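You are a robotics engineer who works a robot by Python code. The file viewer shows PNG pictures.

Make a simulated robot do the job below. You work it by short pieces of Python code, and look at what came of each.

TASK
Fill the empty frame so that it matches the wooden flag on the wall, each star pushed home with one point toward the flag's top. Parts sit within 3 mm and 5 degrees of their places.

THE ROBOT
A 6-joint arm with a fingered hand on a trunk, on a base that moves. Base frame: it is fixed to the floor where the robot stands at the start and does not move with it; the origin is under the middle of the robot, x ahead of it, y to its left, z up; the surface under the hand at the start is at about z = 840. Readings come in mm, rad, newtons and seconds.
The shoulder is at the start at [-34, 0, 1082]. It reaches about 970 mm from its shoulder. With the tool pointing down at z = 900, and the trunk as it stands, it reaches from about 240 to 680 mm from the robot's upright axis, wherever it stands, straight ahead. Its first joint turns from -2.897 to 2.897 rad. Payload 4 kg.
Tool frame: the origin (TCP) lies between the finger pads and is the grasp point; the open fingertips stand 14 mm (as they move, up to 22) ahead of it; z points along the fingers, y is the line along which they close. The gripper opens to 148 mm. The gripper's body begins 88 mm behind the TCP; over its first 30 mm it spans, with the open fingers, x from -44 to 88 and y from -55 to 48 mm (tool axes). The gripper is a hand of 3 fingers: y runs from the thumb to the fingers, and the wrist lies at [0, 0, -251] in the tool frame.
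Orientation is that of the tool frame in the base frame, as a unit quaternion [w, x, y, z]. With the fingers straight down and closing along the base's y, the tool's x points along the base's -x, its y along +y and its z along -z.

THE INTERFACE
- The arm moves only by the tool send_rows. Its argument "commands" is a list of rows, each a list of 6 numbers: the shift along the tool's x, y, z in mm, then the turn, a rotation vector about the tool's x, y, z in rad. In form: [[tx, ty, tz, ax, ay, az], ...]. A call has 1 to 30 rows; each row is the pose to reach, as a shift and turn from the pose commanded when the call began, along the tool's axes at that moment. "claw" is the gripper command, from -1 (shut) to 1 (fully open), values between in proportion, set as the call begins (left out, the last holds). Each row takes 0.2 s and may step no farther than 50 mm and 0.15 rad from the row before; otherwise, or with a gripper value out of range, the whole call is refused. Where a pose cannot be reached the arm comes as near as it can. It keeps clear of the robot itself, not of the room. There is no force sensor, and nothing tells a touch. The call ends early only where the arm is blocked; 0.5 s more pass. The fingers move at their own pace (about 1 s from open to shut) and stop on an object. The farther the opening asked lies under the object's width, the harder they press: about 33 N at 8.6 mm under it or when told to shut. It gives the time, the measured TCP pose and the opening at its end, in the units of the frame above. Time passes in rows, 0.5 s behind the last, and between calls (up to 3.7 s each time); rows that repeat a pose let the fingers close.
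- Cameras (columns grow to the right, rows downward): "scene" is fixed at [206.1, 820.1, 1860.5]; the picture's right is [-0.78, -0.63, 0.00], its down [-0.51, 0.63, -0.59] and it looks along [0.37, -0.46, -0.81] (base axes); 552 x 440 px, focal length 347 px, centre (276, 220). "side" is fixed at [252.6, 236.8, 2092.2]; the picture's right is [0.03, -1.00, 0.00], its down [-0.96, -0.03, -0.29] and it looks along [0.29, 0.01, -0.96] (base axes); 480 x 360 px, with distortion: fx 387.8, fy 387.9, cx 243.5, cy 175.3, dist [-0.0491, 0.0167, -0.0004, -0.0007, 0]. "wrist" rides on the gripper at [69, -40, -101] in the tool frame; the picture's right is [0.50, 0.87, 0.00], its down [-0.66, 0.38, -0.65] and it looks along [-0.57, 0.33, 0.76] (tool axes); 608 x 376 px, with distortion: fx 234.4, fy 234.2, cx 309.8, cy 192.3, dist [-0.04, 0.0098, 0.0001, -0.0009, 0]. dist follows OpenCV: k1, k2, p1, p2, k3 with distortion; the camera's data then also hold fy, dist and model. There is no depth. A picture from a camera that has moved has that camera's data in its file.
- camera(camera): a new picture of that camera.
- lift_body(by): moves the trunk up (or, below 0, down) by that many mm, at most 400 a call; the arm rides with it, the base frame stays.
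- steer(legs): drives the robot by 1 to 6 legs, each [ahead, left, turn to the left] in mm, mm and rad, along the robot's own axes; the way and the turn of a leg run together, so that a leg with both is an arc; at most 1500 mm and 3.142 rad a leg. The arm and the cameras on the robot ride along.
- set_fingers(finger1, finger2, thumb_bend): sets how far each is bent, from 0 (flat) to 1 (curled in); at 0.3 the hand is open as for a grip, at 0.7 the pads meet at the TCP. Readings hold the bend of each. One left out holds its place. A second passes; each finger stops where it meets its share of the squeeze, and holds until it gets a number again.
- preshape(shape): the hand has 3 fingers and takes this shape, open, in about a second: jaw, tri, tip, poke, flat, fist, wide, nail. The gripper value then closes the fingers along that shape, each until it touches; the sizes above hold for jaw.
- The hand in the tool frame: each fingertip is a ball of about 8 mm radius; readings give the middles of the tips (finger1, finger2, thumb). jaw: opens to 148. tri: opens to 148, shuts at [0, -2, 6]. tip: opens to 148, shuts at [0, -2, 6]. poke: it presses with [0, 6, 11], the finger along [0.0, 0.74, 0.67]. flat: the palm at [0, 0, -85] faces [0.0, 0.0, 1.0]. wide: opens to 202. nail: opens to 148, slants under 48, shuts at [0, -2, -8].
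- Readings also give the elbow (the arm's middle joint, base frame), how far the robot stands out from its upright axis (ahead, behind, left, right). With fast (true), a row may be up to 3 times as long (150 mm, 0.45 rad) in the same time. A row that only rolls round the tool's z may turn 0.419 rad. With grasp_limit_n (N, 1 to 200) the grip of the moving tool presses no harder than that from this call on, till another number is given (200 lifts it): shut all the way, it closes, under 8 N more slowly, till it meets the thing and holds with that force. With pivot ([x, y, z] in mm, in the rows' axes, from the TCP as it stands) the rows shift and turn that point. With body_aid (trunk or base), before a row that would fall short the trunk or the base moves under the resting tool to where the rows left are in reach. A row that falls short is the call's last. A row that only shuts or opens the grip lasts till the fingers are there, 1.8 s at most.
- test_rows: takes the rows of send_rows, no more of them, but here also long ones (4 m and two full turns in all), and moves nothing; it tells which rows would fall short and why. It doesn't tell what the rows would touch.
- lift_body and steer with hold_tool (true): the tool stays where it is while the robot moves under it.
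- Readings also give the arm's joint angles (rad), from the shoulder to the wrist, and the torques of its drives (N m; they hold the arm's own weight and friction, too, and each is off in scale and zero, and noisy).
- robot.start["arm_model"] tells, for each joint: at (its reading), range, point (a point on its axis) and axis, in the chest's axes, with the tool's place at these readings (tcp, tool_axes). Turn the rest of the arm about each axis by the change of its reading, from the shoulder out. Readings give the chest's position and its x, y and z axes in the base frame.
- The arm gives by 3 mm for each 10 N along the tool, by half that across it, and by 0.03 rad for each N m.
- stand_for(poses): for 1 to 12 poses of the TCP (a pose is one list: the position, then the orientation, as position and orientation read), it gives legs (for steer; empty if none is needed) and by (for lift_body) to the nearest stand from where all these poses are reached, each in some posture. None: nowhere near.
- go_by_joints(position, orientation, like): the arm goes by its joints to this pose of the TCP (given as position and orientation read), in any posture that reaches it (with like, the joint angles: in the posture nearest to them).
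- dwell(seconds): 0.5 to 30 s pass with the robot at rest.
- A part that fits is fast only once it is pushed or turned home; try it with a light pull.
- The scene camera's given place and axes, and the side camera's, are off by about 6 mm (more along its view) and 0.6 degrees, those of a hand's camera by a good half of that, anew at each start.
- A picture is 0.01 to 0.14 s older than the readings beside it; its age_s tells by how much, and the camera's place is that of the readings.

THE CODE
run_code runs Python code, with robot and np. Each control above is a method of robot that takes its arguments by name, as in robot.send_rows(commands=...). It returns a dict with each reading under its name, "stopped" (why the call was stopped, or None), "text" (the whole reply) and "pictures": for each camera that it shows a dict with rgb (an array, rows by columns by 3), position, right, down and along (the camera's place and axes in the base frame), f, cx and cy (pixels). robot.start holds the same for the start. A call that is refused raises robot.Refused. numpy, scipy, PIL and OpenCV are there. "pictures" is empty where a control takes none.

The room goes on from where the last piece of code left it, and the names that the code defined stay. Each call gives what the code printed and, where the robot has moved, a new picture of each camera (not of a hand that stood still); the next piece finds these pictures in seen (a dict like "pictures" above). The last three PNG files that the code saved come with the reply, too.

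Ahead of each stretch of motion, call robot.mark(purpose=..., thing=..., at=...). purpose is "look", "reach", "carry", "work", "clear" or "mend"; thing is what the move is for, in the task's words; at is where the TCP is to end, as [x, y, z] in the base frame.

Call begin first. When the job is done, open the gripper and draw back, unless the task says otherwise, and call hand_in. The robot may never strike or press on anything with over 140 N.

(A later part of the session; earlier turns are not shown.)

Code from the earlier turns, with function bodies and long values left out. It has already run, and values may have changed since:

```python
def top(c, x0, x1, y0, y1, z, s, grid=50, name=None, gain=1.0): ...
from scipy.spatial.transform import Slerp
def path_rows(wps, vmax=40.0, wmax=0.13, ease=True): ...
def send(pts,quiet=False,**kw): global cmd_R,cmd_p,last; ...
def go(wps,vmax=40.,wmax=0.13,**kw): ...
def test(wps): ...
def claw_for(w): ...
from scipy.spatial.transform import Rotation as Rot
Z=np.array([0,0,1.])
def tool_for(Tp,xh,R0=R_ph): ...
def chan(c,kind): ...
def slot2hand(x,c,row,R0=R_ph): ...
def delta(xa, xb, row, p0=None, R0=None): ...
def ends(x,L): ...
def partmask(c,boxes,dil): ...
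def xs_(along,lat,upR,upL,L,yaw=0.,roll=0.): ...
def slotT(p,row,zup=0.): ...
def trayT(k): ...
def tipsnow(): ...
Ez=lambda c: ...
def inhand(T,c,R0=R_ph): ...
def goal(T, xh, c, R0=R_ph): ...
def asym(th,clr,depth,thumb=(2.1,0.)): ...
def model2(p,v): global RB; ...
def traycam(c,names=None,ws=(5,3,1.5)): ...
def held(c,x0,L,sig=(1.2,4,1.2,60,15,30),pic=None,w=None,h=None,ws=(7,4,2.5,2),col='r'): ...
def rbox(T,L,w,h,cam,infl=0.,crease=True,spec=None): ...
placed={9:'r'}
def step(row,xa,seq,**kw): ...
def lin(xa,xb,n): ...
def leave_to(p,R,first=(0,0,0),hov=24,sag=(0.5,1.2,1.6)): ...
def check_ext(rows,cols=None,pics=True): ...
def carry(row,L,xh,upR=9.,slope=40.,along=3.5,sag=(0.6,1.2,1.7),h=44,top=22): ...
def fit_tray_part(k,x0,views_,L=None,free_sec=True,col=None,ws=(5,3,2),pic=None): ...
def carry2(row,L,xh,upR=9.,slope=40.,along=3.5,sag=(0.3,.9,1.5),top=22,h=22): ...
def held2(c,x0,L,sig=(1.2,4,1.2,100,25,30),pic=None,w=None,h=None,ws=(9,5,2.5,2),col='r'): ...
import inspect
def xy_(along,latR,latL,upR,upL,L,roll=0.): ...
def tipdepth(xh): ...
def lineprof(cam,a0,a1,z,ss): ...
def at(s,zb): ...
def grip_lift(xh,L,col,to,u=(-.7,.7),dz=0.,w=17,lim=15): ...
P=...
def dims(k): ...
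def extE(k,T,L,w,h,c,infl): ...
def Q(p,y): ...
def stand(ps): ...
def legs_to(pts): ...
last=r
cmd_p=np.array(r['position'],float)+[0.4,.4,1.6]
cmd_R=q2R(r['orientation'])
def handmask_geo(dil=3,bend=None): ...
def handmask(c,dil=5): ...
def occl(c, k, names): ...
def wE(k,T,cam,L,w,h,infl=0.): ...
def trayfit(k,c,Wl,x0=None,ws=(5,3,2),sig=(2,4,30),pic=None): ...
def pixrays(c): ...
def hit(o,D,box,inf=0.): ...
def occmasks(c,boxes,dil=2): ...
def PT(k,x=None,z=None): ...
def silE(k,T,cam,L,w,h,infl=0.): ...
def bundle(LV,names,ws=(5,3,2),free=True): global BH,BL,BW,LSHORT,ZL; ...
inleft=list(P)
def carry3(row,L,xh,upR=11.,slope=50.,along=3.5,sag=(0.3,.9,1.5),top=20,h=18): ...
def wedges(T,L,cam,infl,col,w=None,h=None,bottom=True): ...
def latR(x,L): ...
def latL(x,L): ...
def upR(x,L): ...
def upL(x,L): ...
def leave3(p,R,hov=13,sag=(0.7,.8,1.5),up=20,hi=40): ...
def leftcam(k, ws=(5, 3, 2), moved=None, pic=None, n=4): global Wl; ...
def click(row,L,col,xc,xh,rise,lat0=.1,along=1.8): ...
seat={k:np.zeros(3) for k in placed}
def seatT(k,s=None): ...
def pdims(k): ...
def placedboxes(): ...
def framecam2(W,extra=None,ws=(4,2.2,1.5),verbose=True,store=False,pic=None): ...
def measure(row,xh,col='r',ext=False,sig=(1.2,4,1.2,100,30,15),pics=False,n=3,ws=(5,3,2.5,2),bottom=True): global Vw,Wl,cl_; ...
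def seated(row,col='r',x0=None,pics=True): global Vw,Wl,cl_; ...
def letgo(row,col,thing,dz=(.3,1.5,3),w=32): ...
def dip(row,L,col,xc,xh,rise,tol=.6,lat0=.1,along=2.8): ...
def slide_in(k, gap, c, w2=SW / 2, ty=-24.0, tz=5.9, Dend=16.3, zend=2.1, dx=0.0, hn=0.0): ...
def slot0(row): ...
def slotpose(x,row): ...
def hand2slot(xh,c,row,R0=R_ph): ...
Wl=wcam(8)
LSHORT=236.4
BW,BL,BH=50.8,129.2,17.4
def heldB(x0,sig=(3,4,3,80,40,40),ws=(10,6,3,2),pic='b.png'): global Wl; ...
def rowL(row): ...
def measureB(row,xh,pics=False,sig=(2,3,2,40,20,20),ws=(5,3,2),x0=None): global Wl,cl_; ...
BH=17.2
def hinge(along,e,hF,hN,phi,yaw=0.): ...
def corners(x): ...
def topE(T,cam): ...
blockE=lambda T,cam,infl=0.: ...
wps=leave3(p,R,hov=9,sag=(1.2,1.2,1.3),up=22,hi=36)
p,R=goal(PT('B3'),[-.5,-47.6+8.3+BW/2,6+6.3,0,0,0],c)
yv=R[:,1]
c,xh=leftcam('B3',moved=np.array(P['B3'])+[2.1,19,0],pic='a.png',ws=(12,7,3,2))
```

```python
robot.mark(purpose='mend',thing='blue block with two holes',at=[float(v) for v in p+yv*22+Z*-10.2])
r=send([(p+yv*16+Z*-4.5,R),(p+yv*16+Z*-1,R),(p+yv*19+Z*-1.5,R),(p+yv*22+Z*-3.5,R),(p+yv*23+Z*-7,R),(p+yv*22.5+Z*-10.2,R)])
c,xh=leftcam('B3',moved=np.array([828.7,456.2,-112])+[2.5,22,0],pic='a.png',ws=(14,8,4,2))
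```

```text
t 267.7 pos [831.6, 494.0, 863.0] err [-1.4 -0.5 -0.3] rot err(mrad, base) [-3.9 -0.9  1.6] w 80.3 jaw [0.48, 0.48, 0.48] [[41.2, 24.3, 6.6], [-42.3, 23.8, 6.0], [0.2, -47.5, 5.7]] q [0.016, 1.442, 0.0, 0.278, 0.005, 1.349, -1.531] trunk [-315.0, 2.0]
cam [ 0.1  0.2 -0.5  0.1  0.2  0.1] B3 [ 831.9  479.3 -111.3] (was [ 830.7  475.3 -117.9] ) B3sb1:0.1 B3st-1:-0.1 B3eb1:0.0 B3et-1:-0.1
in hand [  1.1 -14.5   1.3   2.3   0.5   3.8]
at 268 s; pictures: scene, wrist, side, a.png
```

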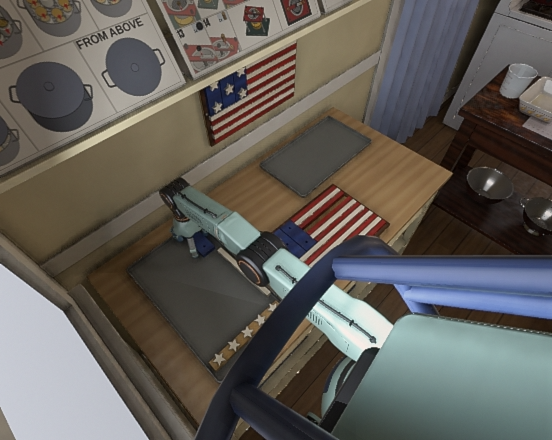

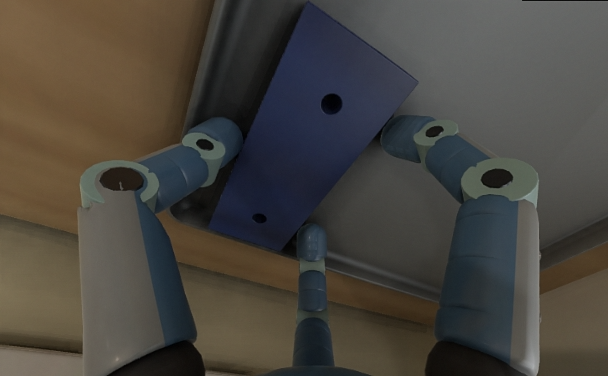

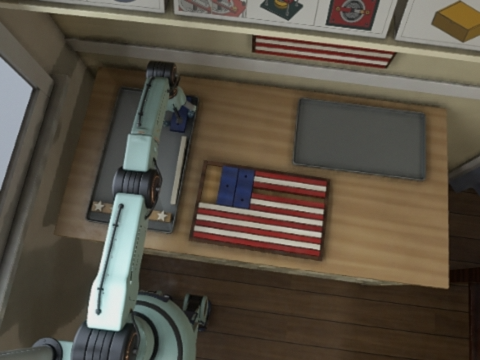

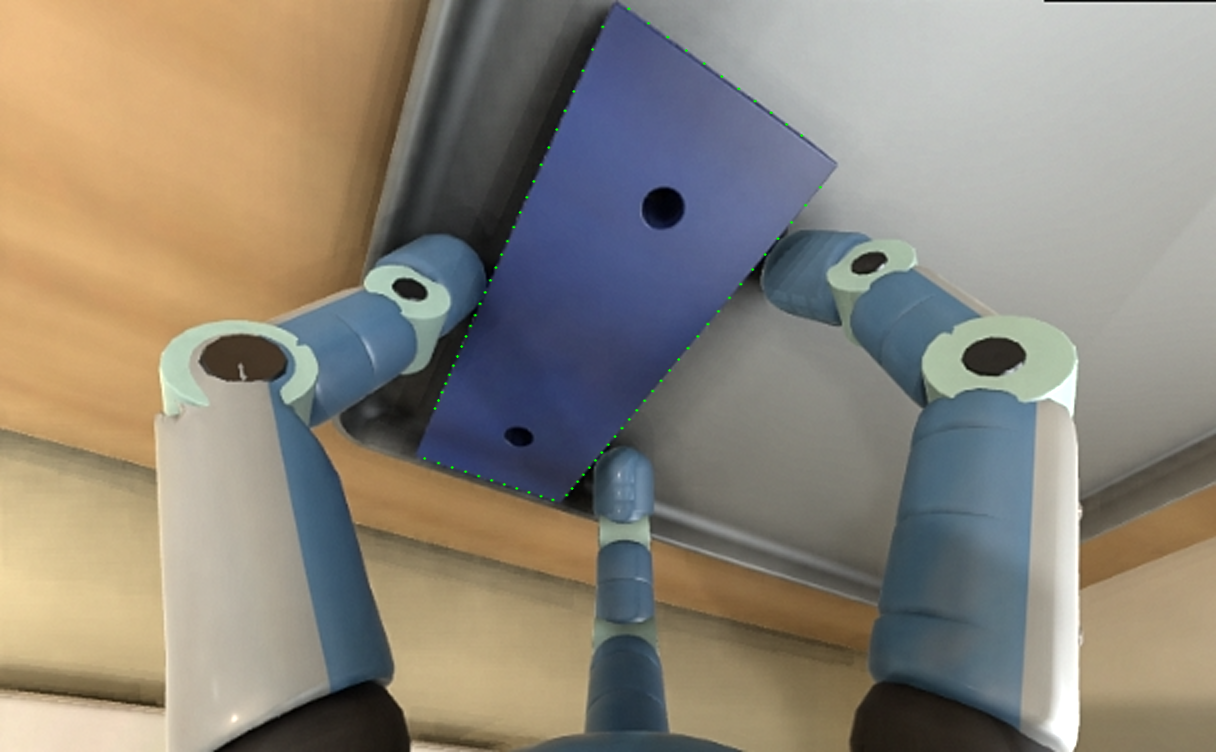

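```python
robot.mark(purpose='reach',thing='blue block with two holes',at=[float(v) for v in cmd_p+[0,0,1]])
r=send([(cmd_p+[-.5,0,1.1],cmd_R)]*3,claw=claw_for(61),grasp_limit_n=15)
pto=tool_for(slotpose(hinge(0,0,5,5,.16),'bl'),[0,-12,2,0,0,0])[0]
robot.mark(purpose='carry',thing='blue block with two holes',at=[float(v) for v in pto])
r=go([(cmd_p+[-2.5,0,14],cmd_R,7),(cmd_p+[-8,-2,28],cmd_R,16)])
xh=heldB(np.array([1,-12,2.3,-5,0,0.]),pic=None)
if abs(xh[3])<60 and xh[2]<4:
    inleft.remove('B3')
    x=hinge(1.5,1.0,15,20,.17); p,R=tool_for(slotpose(x,'bl'),xh); p=p+[.5,2.5,1.]
    p0=cmd_p.copy(); u=p-p0; u[2]=0; u/=np.linalg.norm(u); sl=Slerp([0,1],Rot.from_matrix([cmd_R,R]))
    wps=[(p0+u*18+[0,0,8],cmd_R,22),(p0+u*52+[0,0,13],cmd_R,36),(p-u*38+[0,0,12],sl(.95).as_matrix(),40),(p-u*6+[0,0,5],R,34),(p,R,9)]
    test(wps); r=go(wps)
    xc=measureB('bl',xh,pics=True); print(tipdepth(slot2hand(xc,cl_,'bl'))); K=corners(xc)
```

```text
t 268.8 pos [831.5, 494.0, 863.7] err [-1.  -0.5 -0.7] rot err(mrad, base) [-3.9 -0.9  1.6] w 64.5 jaw [0.54, 0.54, 0.52] [[31.9, 21.2, 5.6], [-32.0, 20.4, 4.9], [-0.2, -42.3, 6.0]] q [0.016, 1.44, 0.0, 0.278, 0.003, 1.351, -1.531] trunk [-315.0, 2.0]
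t 270.1 pos [823.8, 492.0, 890.2] err [-0.7 -0.5 -2.2] rot err(mrad, base) [-4.  -2.9  1.6] w 60.7 jaw [0.57, 0.57, 0.52] [[25.7, 20.2, 4.5], [-25.8, 20.1, 4.1], [-0.2, -42.3, 6.0]] q [0.019, 1.271, 0.0, 0.548, 0.005, 1.246, -1.534] trunk [-315.0, 2.0]
in hand [  0.6 -10.2   3.1  -0.9 -13.6  11.5] [0.  0.1 0.1 5.8 2.4 1.5] sR:36/0.01/0.26 sL:26/-0.05/0.13 sN:29/0.03/0.44 sF:17/-0.03/0.07
every row is in reach
t 272.4 pos [580.8, 367.8, 889.6] err [-1.5 -1.7 -0.7] rot err(mrad, base) [ 0.4 -3.8 -4.1] w 61.5 jaw [0.55, 0.55, 0.53] [[30.3, 20.6, 4.4], [-30.2, 20.9, 5.5], [-0.1, -40.4, 5.6]] q [0.213, 0.705, 0.0, 1.803, -0.281, 0.607, -1.489] trunk [-315.0, 2.0]
frame cam [-0.26 -1.03  0.6  -0.49 -1.41 -2.33] [0.3  0.26 0.29 1.93 1.58 1.02] 42 129 mad 0.07
block: far end: lat -2.69 up 18.66 | near end: lat -1.32 up 21.06 | along 0.77 roll 207 | hand [  1.4  -9.1   4.2  36.2 -31.2   3.5]
     sR:40/0.03/0.08 sL:27/-0.16/0.11 sN:29/0.10/0.45 sF:17/-0.06/0.13 [0.  0.1 0.2 5.9 2.7 1.5]
[[ 29.9 -29.5  -0.4]
 [-30.5 -29.6  -2.1]
 [ -0.   32.9  -4.6]]
bottom corners (along, right, up): {'farL': [1.4, 1.5, 13.8], 'nearL': [1.4, 2.6, 16.3], 'farR': [0.8, 0.4, 24.2], 'nearR': [0.7, 1.5, 26.7]}
at 272 s; pictures: scene, wrist, side, a.png
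```

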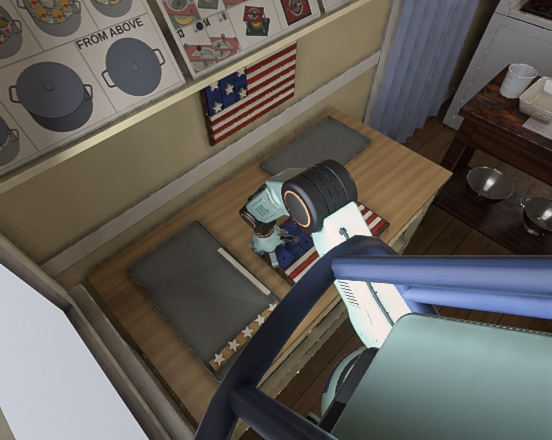

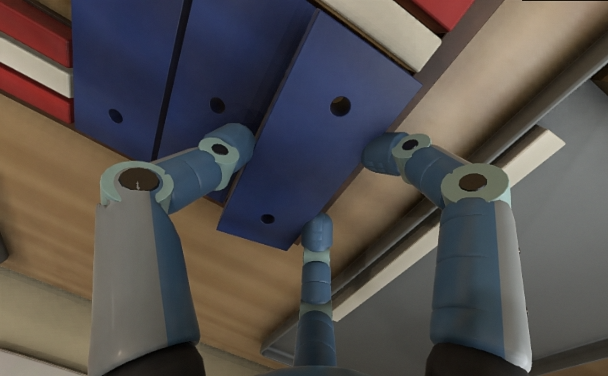

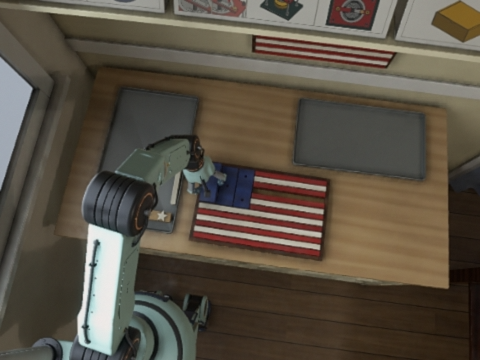

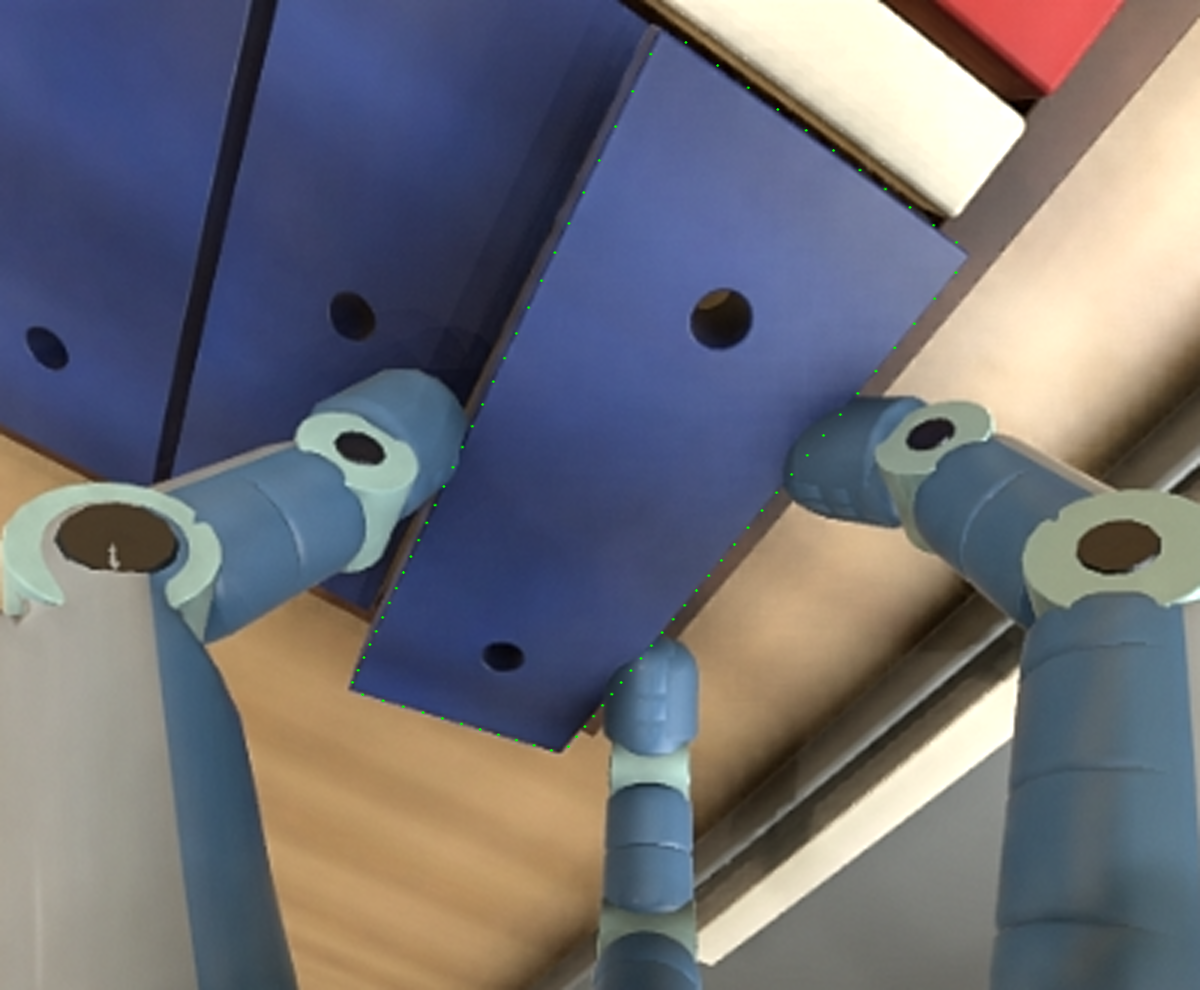

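```python
xh=slot2hand(xc,cl_,'bl')
r=step('bl',xc,[hinge(1.3,1.6,9,12.5,.205),hinge(1.3,1.5,5.5,9,.205),hinge(1.0,1.3,3.2,6.5,.205)])
xc=measureB('bl',xh); xh=slot2hand(xc,cl_,'bl'); K=corners(xc); print(tipdepth(xh))
```

```text
t 273.5 pos [582.1, 369.2, 879.4] err [-0.7 -0.9 -0.7] rot err(mrad, base) [ 0.6  3.7 -2.7] w 61.6 jaw [0.55, 0.54, 0.52] [[30.3, 21.1, 5.9], [-29.9, 21.3, 6.4], [-0.1, -40.4, 5.6]] q [0.213, 0.731, 0.0, 1.787, -0.283, 0.613, -1.477] trunk [-315.0, 2.0]
frame cam [ 0.67  0.   -0.45  0.18 -0.55  0.32] [0.4  0.52 0.34 2.28 1.84 1.16] 11 51 mad 0.06
block: far end: lat -5.70 up 8.35 | near end: lat -5.20 up 12.58 | along 0.99 roll 221 | hand [  1.4  -8.9   4.2  51.2 -31.2   3.6]
     sR:42/0.04/0.11 sL:27/-0.13/0.18 sN:28/0.03/0.48 sF:17/-0.07/0.14 [0.  0.1 0.2 5.7 2.7 1.5]
bottom corners (along, right, up): {'farL': [1.8, -1.1, 3.2], 'nearL': [1.7, -1.1, 7.5], 'farR': [1.4, -2.3, 14.3], 'nearR': [1.3, -2.3, 18.6]}
[[ 29.4 -28.7  -1.2]
 [-30.  -29.1  -2.4]
 [ -0.8  32.7  -4.8]]
at 273 s; pictures: scene, wrist, side
```

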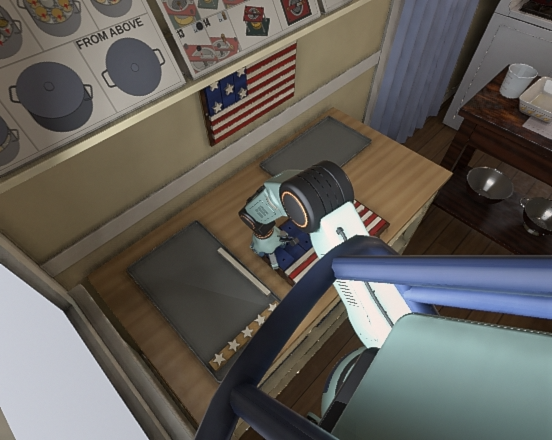

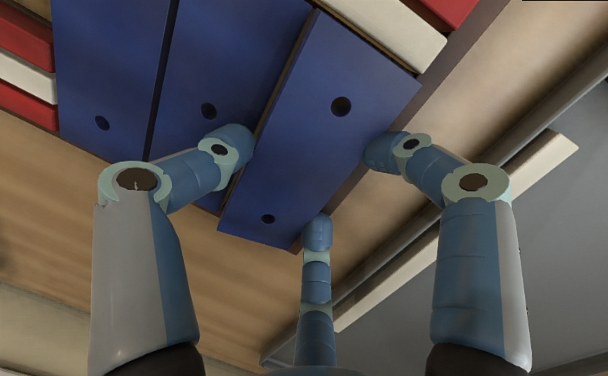

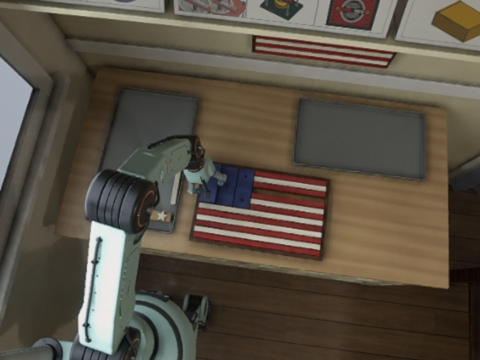

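```python
HR=4.35; HOLES={'br':(-39.9,39.9),'bl':(-39.9,39.9),'bm':(0.,)}
def holeE(T,offs,n=10):
    p,R=T; E={}
    for j,o in enumerate(offs):
        for i in range(n):
            a=2*np.pi*i/n; e=np.array([np.cos(a),np.sin(a),0]); t=np.array([-e[1],e[0],0]); m=np.array([o,0,0])+HR*e
            E['h%d_%d'%(j,i)]=(p+R@(m-.3*t),p+R@(m+.3*t),R@e,'b',1)
    return E
starred={}
def partE(k,T,cam):
    if isinstance(k,str):
        E=topE(T,cam); E.update(holeE(T,[o for j,o in enumerate(HOLES[k]) if (k,j) not in starred])); return E
    return {a:e[:3]+({'r':'f','w':'w'}[placed[k]],1) for a,e in rbox(T,*pdims(k),cam,crease=False).items() if a[1]=='t'}
src=inspect.getsource(framecam2)
a=src.index("        return {k:{a:e[:3]"); b=src.index("\n",a)
src=src[:a]+"        return {k:partE(k,seatT(k,x[6+3*i:9+3*i]),c0['position']) for i,k in enumerate(ks)}"+src[b:]
src=src.replace("ws=(4,2.2,1.5)","ws=(6,3.5,2.2,1.5)").replace("if it<2:","if it<3:").replace("(10 if k=='F' or a[0]=='s' else 2)","(10 if k=='F' or a[0]=='s' else .7 if a[0]=='h' else 2)")
src=src.replace("def framecam2(W,extra=None,","def framecam2(W,extra=None,mask=None,").replace("hm=handmask(W,3);","hm=handmask(W,3) if mask is None else mask;")
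exec(src); SRC_fc2=src
c=framecam2(Wl,(slotpose(xc,'bl'),BL,BW,BH),verbose=2,pic='b.png')
xc=measureB('bl',xh,pics=True); xh=slot2hand(xc,cl_,'bl'); K=corners(xc)
```

```text
frame cam [-2.02 -1.31 -0.96  2.18 -2.35  0.72] [0.22 0.2  0.25 1.31 1.31 0.78] 33 184 mad 0.13
{9: [-0.63, 0.24, -0.51], 11: [0.04, -0.02, -0.44], 10: [0.05, -0.08, 0.45], 13: [0.05, 0.0, -0.0], 12: [0.32, -0.08, 0.27], 8: [-0.63, 0.0, 0.91], 1: [-0.0, 0.11, 0.43], 3: [0.11, 0.17, 0.91], 5: [-0.08, 0.18, 3.31], 7: [-0.0, 0.0, 0.0], 6: [0.0, -0.0, -0.0], 2: [-0.0, 0.04, 0.34], 'br': [-0.59, 0.27, -3.54], 'bm': [0.41, -0.13, 0.88]}
Frib3b:5/-0.05 FTa:10/0.06 FLa:18/0.03 9et1:3/-0.13 8st1:7/-0.02 8et1:4/-0.14 1st-1:7/-0.00 3st-1:6/0.00 2st-1:7/-0.02 brsR:18/-0.05 brsL:20/0.01 brsF:7/-0.29 brh0_0:2/0.28 brh0_1:2/0.22 brh0_2:2/-0.08 brh0_3:2/-0.54 brh0_4:2/-0.48 brh0_5:2/-0.35 brh0_6:2/-0.62 brh0_7:2/-0.37 brh0_8:2/-0.07 brh0_9:2/0.06 bmsR:20/0.22 bmsL:10/-1.24 bmsF:2/-0.35 bmh0_0:2/0.01 bmh0_1:2/-0.13 bmh0_2:2/-0.15 bmh0_3:2/-0.41 bmh0_4:2/-0.27 bmh0_5:2/-0.06 bmh0_6:2/-0.12 bmh0_7:2/-0.18 bmh0_8:2/0.03 bmh0_9:2/-0.02
frame cam [-2.01 -1.24 -0.88  2.64 -2.39  0.63] [0.22 0.2  0.25 1.34 1.31 0.81] 33 186 mad 0.13
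block: far end: lat -2.27 up 8.14 | near end: lat -1.97 up 12.57 | along 0.85 roll 224 | hand [  1.4  -8.9   4.2  51.7 -31.    3.6]
     sR:42/0.03/0.10 sL:27/-0.11/0.14 sN:28/0.03/0.45 sF:17/-0.07/0.13 [0.  0.1 0.2 5.8 2.7 1.5]
bottom corners (along, right, up): {'farL': [1.6, 2.4, 2.9], 'nearL': [1.5, 2.2, 7.4], 'farR': [1.3, 1.2, 14.2], 'nearR': [1.2, 1.0, 18.6]}
at 273 s; pictures: b.png, a.png
```

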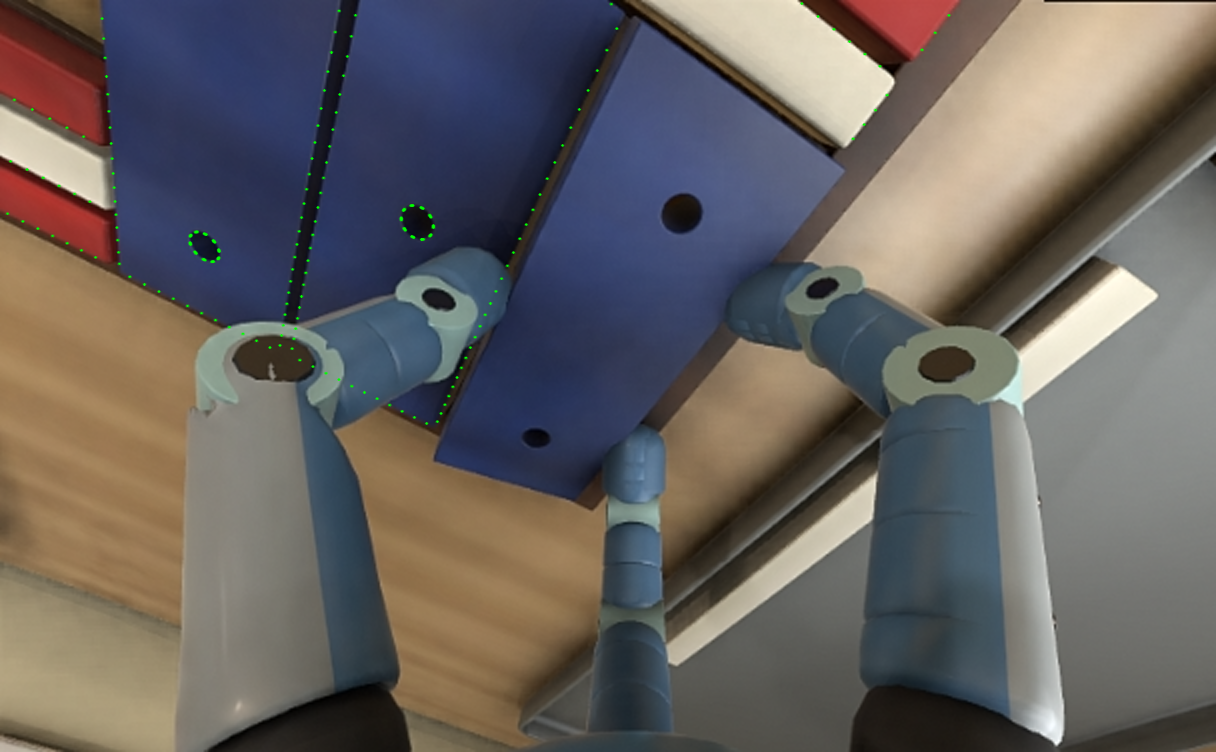

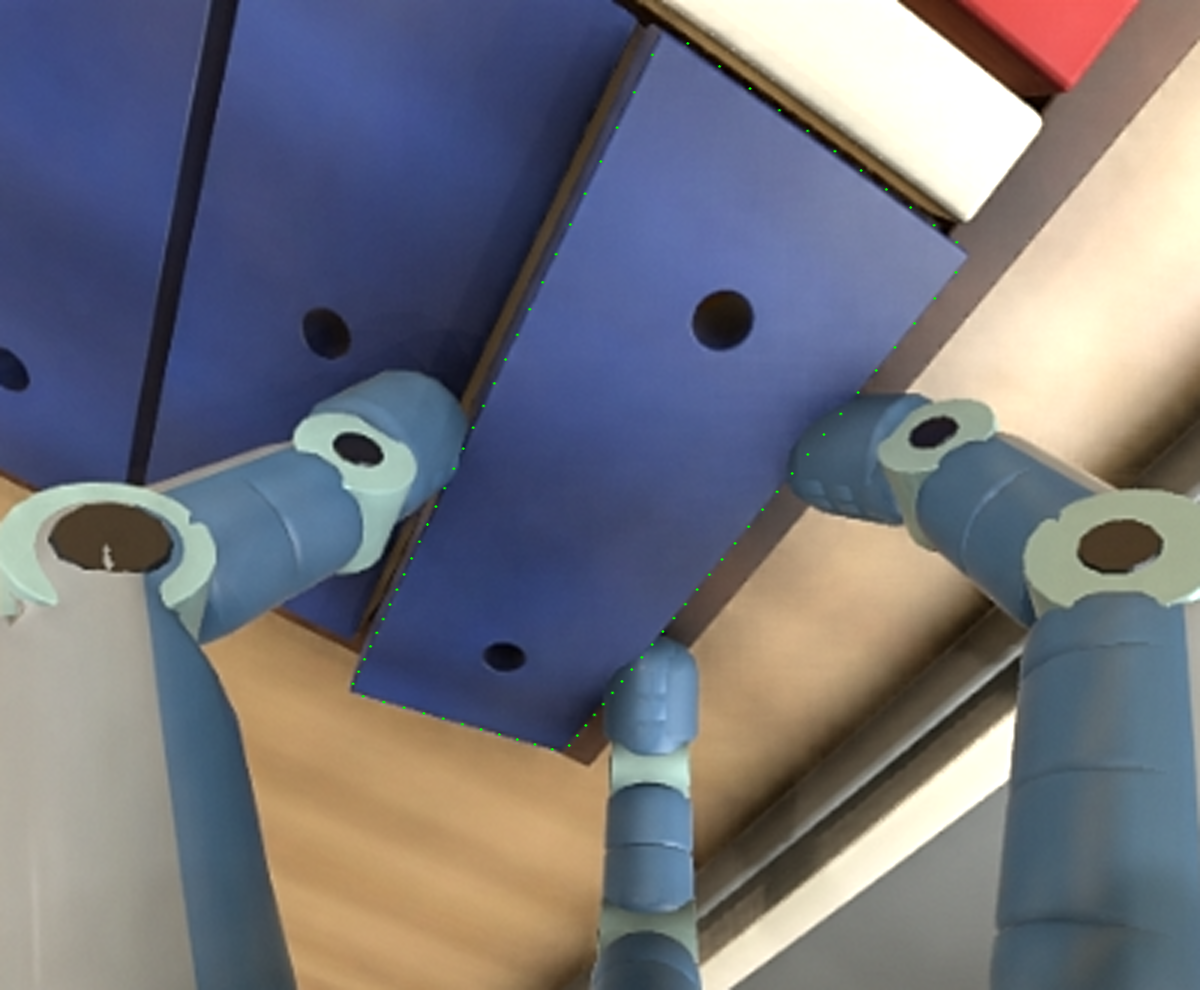

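```python
r=step('bl',xc,[hinge(.2,1.3,2.8,6,.22),hinge(-.2,.6,2.6,4,.215),hinge(-.1,-.1,2.4,2.4,.21)])
xc=measureB('bl',xh); xh=slot2hand(xc,cl_,'bl'); K=corners(xc); print(tipdepth(xh))
```

```text
t 274.6 pos [582.5, 369.7, 877.0] err [-1.4 -2.4 -0.3] rot err(mrad, base) [-2.9 -1.  -2.9] w 61.9 jaw [0.55, 0.55, 0.52] [[29.8, 20.2, 5.4], [-29.1, 22.1, 4.8], [-0.1, -40.4, 5.6]] q [0.215, 0.723, 0.0, 1.82, -0.279, 0.548, -1.473] trunk [-315.0, 2.0]
frame cam [-1.25 -1.56 -0.99  3.26 -1.64 -0.56] [0.25 0.22 0.25 1.57 1.3  1.01] 22 177 mad 0.12
block: far end: lat -4.48 up 7.83 | near end: lat -4.61 up 6.12 | along -0.10 roll 192 | hand [  1.5  -9.2   4.1  31.5 -38.9   1.7]
     sR:40/0.02/0.11 sL:27/-0.11/0.10 sN:29/-0.00/0.18 sF:17/-0.04/0.14 [0.  0.1 0.2 5.8 2.6 1.4]
bottom corners (along, right, up): {'farL': [-0.4, -0.8, 3.3], 'nearL': [-0.4, -0.8, 1.6], 'farR': [-0.3, -1.7, 13.0], 'nearR': [-0.3, -1.7, 11.3]}
[[ 29.7 -28.7  -0.1]
 [-29.6 -29.1  -2.8]
 [ -0.6  32.4  -4.9]]
at 275 s; pictures: scene, wrist, side
```

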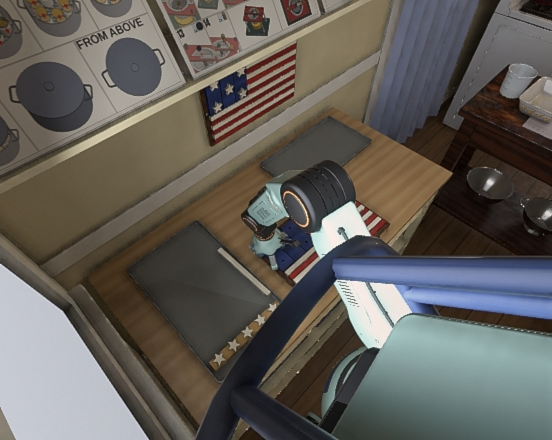

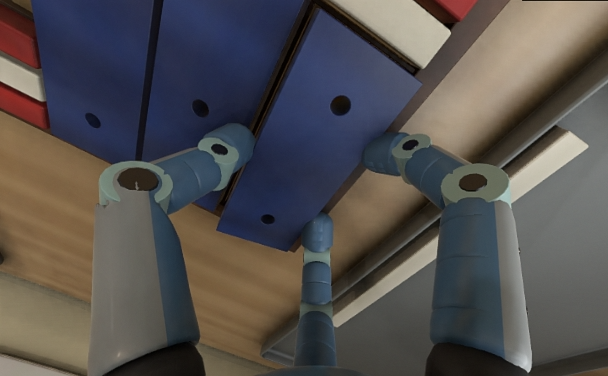

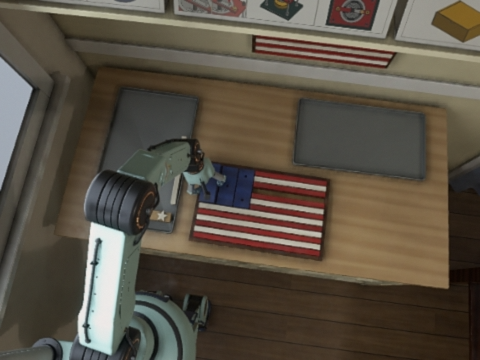

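```python
robot.mark(purpose='clear',thing='blue block with two holes',at=[float(v) for v in cmd_p+[0,0,4]])
p0=cmd_p.copy(); r=send([(p0+[0,0,.3],cmd_R),(p0+[0,0,1.5],cmd_R),(p0+[0,0,4],cmd_R)],claw=claw_for(80))
xc=measureB('bl',xh,pics=True,x0=np.array([0,-.5,0,0,0,0]),ws=(7,4,2),sig=(2,2,3,60,30,15)); K=corners(xc)
```

```text
t 276.3 pos [582.4, 371.9, 879.1] err [-1.5 -0.2 -2.2] rot err(mrad, base) [-4.9 -0.9 -2.8] w 81.4 jaw [0.49, 0.46, 0.48] [[40.4, 23.7, 5.1], [-44.9, 24.9, 6.1], [-0.2, -48.1, 6.3]] q [0.215, 0.714, 0.0, 1.822, -0.278, 0.553, -1.475] trunk [-315.0, 2.0]
frame cam [-0.75 -0.38 -0.33  1.24 -2.69 -1.68] [0.24 0.19 0.23 1.36 1.22 0.83] 42 181 mad 0.13
block: far end: lat -1.39 up 0.37 | near end: lat -1.69 up -1.15 | along 0.17 roll 3 | hand [   0.9  -11.    15.3 -158.   -36.2    2.7]
     sR:54/0.07/0.15 sL:50/-0.17/0.14 sN:27/-0.00/0.08 sF:16/-0.04/0.05 [0.  0.1 0.1 7.2 2.5 1.2]
bottom corners (along, right, up): {'farL': [-0.1, -1.4, 0.3], 'nearL': [-0.1, -1.6, -1.2], 'farR': [0.0, -1.4, 0.4], 'nearR': [0.0, -1.6, -1.1]}
at 276 s; pictures: scene, wrist, side, a.png
```

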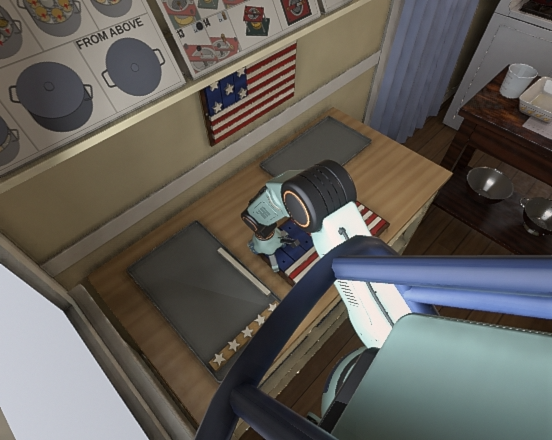

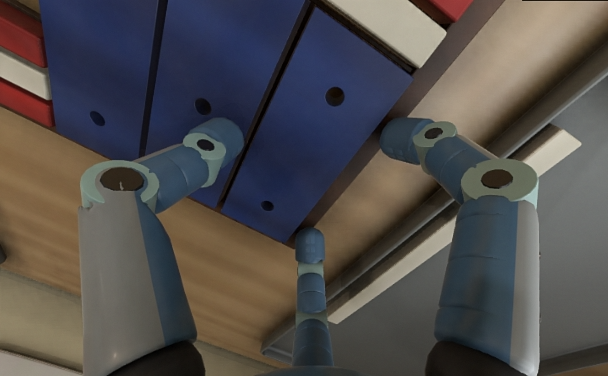

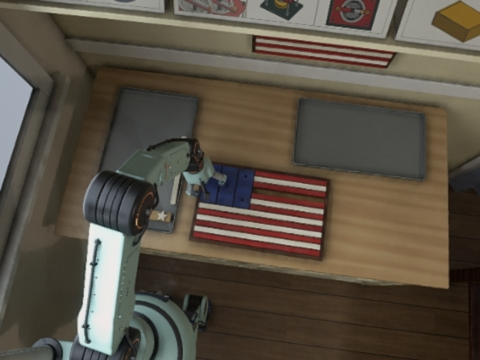

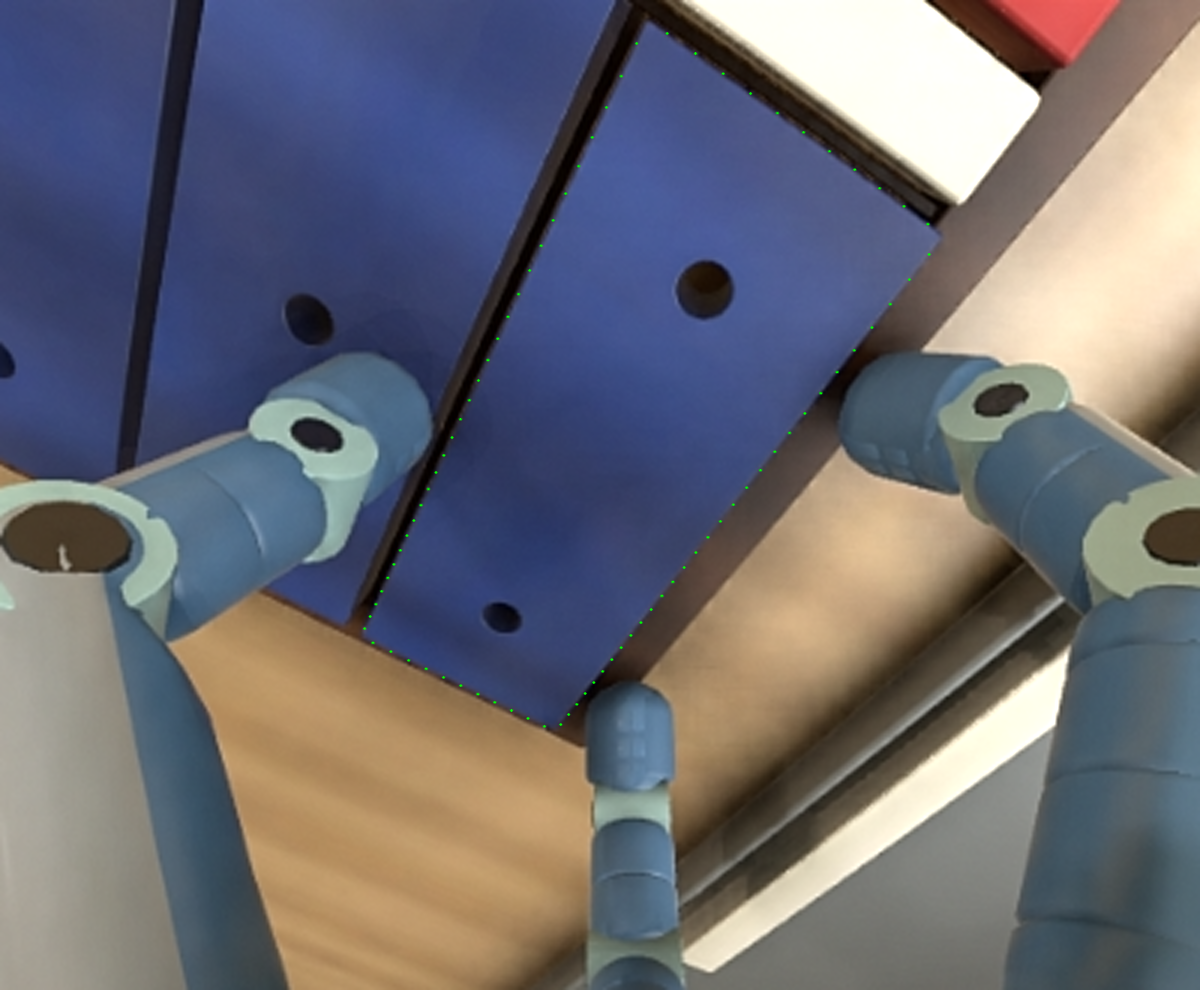

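```python
placed['bl']='b'; seat['bl']=np.array([.05,-1.5,-2.]); L=LSHORT
p,R=tool_for(PT('Wc'),[0,-9,12.4,0,0,0])
robot.mark(purpose='reach',thing='short white stripe',at=[float(v) for v in p+R[:,1]*16+[0,0,-10]])
wps=leave3(p,R,hov=9,sag=(1.2,1.2,1.5),up=20,hi=30)
sl=Slerp([0,1],Rot.from_matrix([cmd_R,R])); p0=cmd_p.copy(); q=wps[-1][0]
r=go([(p0+[0,0,8],cmd_R,8),(p0+[2,3,19],cmd_R,12)],quiet=True)
r=go([(p0+(q-p0)*.3+[0,0,26],sl(.3).as_matrix(),25),(p0+(q-p0)*.75+[0,0,18],sl(.85).as_matrix(),28),(q+[0,0,4],R,25),(q,R,8)],claw=claw_for(32))
c,xh=leftcam('Wc',moved=P['Wc'],pic='a.png')
top(c,560,720,430,500,857,7,grid=10,name='b.png',gain=2.);
```

```text
t 278.9 pos [629.7, 477.1, 882.6] err [-0.1 -1.  -1. ] rot err(mrad, base) [-2.   0.1 -5. ] w 32.8 jaw [0.62, 0.62, 0.61] [[20.3, 12.8, 5.7], [-21.6, 12.1, 5.7], [0.1, -24.2, 6.1]] q [0.07, 0.738, 0.0, 1.738, 0.003, 0.593, -1.606] trunk [-315.0, 2.0]
cam [-0.1  0.4 -0.1 -0.7 -0.2 -0.1] Wc [627.  467.7 -83.9] (was [627.8 467.9 -85.1] ) Wcsb1:0.0 Wcst-1:-0.0 Wcet-1:0.0
in hand [ 3.2 -8.7 21.5 -3.3  3.  -4.9]
at 279 s; pictures: scene, wrist, side, a.png, b.png
```

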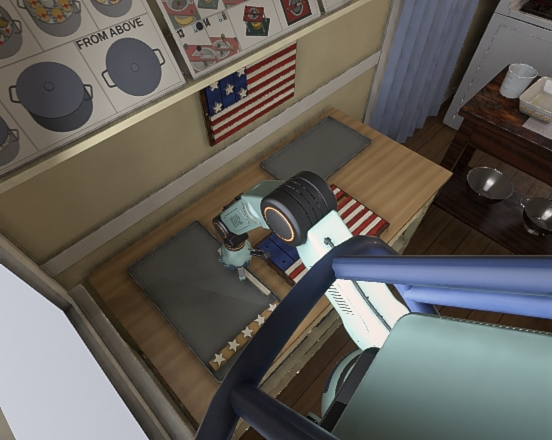

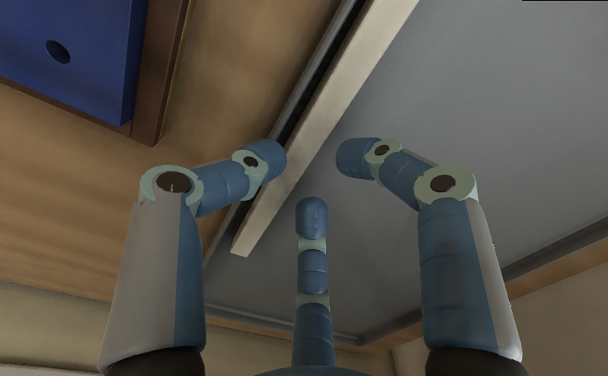

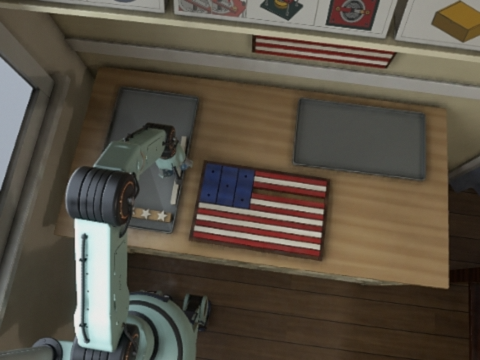

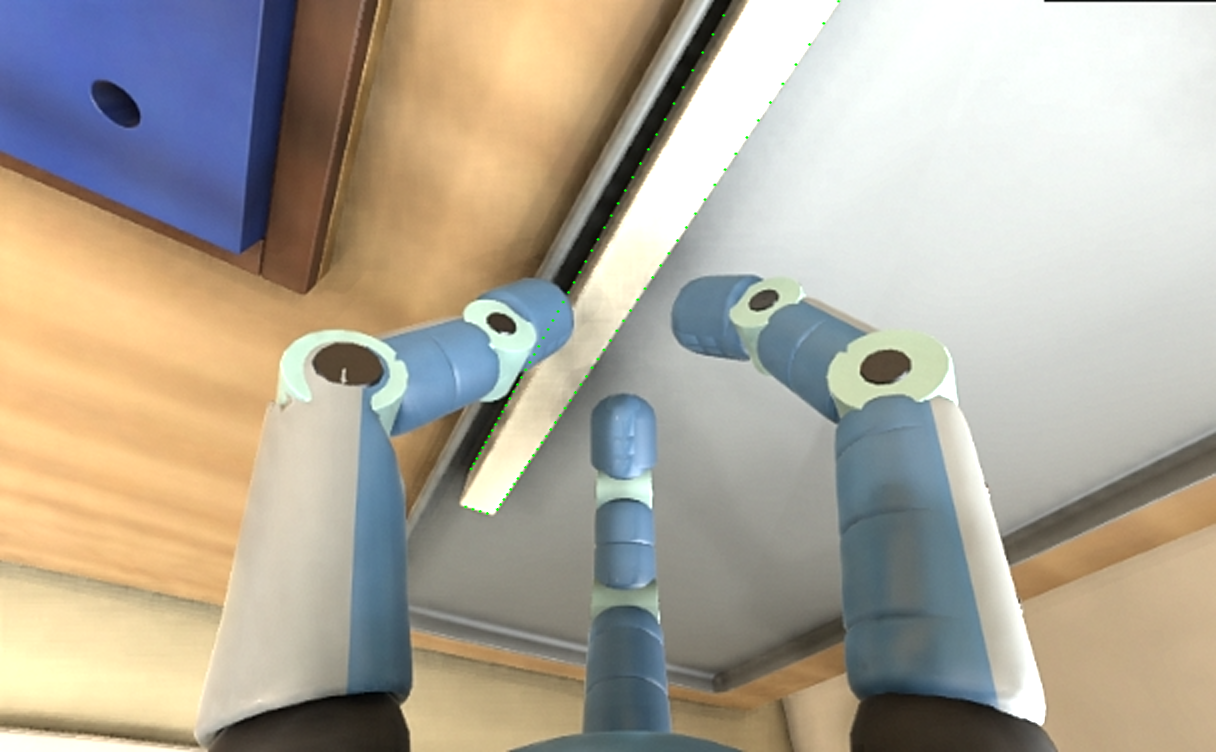

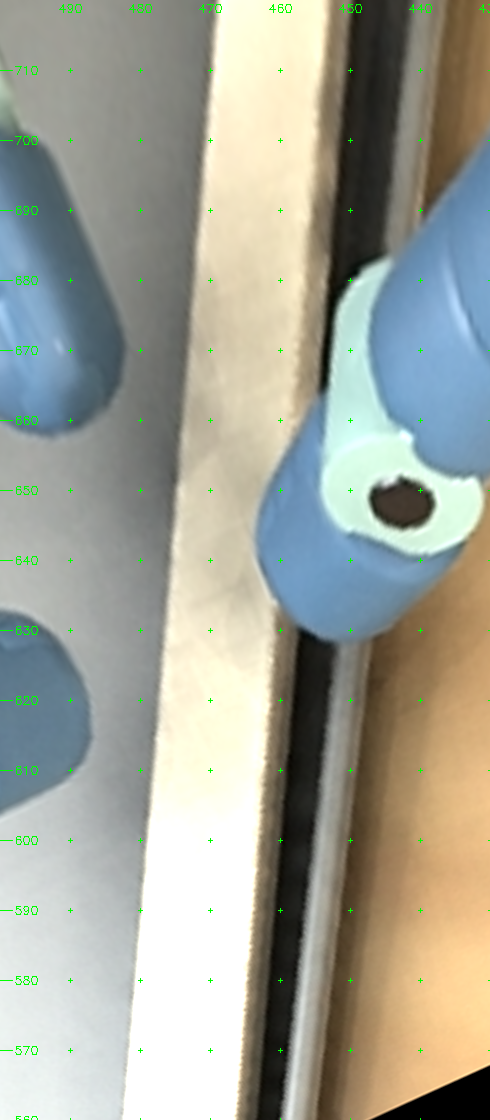

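```python
import inspect
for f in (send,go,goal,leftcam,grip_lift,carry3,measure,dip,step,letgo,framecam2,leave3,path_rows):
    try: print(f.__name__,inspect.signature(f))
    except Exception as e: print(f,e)
print(cmd_p,last['position'],last['opening'],P['Wc'],xh)
p,R=goal(PT('Wc'),[0,-9,12.6,0,0,0],c); yv=R[:,1]
print(p,R)
```

```text
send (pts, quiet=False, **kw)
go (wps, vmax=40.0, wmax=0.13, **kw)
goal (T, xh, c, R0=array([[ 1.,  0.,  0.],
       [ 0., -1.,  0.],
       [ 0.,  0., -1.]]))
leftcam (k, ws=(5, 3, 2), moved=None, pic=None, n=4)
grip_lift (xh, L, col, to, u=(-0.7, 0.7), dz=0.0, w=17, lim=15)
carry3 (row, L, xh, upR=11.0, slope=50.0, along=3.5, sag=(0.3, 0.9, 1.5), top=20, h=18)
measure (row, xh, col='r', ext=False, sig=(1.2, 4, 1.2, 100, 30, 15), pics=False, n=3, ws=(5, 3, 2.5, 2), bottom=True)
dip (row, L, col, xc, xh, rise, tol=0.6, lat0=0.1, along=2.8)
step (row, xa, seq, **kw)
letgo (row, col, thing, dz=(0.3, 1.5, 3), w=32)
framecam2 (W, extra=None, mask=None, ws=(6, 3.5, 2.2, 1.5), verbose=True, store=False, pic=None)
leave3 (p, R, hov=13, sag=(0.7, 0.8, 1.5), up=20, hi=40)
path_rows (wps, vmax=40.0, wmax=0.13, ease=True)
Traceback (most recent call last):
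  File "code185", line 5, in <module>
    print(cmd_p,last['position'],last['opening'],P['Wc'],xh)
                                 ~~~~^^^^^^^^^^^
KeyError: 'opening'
at 279 s; pictures: none, as the robot has not moved
```

```python
print(last.keys()); print(cmd_p,last['position'],P['Wc'],xh)
p,R=goal(PT('Wc'),[0,-9,12.6,0,0,0],c); yv=R[:,1]
print(p,R)
import dis
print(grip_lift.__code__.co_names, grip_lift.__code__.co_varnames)
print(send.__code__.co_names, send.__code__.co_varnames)
```

```text
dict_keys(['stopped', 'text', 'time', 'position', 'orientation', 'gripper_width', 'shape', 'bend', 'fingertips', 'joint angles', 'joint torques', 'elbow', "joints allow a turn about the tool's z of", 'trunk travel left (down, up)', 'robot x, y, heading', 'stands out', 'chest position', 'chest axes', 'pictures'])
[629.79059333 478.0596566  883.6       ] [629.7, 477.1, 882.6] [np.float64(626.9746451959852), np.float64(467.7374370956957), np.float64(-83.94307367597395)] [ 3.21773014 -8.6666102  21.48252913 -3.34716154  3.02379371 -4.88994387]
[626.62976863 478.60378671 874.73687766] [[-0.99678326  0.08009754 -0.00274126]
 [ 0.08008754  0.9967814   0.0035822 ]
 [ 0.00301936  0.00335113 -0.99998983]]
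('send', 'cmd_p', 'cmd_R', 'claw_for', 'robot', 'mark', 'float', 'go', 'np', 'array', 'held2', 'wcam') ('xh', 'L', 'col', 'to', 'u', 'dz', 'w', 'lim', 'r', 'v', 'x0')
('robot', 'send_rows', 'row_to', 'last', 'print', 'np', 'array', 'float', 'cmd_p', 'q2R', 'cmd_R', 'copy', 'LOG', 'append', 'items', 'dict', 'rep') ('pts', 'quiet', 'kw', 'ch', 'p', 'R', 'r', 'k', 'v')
at 279 s; pictures: none, as the robot has not moved
```

```python
robot.mark(purpose='reach',thing='short white stripe',at=[float(v) for v in p+yv*16.5+[0,0,-10.3]])
pts=[(p+[0,0,3],R),(p,R),(p+yv*5,R),(p+yv*9+[0,0,-1.5],R),(p+yv*12.5+[0,0,-4.5],R),(p+yv*15+[0,0,-8],R),(p+yv*16.5+[0,0,-10.3],R)]
r=send(pts)
c,xh=leftcam('Wc',moved=np.array(P['Wc'])+[1.3,15,0],ws=(10,6,3,2),pic='a.png')
print(xh,P['Wc'])
```

```text
t 280.6 pos [627.5, 493.0, 863.2] err [-0.5 -2.1 -1.3] rot err(mrad, base) [0.7 3.1 0.1] w 33.3 jaw [0.62, 0.61, 0.61] [[20.3, 12.8, 5.7], [-21.6, 12.1, 5.7], [0.1, -24.2, 6.1]] q [0.04, 0.771, 0.0, 1.745, 0.012, 0.559, -1.592] trunk [-315.0, 2.0]
cam [-0.  -0.7  0.6  0.6  0.4  0.3] Wc [ 628.6  485.8 -102.9] (was [627.  467.7 -83.9] ) Wcsb1:-0.0 Wcst-1:0.1 Wcet-1:0.0
in hand [-1.8 -8.1  2.9  4.4 -5.3 23.1]
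[-1.79637157 -8.07354103  2.90986671  4.39834334 -5.27586706 23.13970145] [np.float64(628.6173680386194), np.float64(485.8082947407009), np.float64(-102.93099077554473)]
at 281 s; pictures: scene, wrist, side, a.png
```

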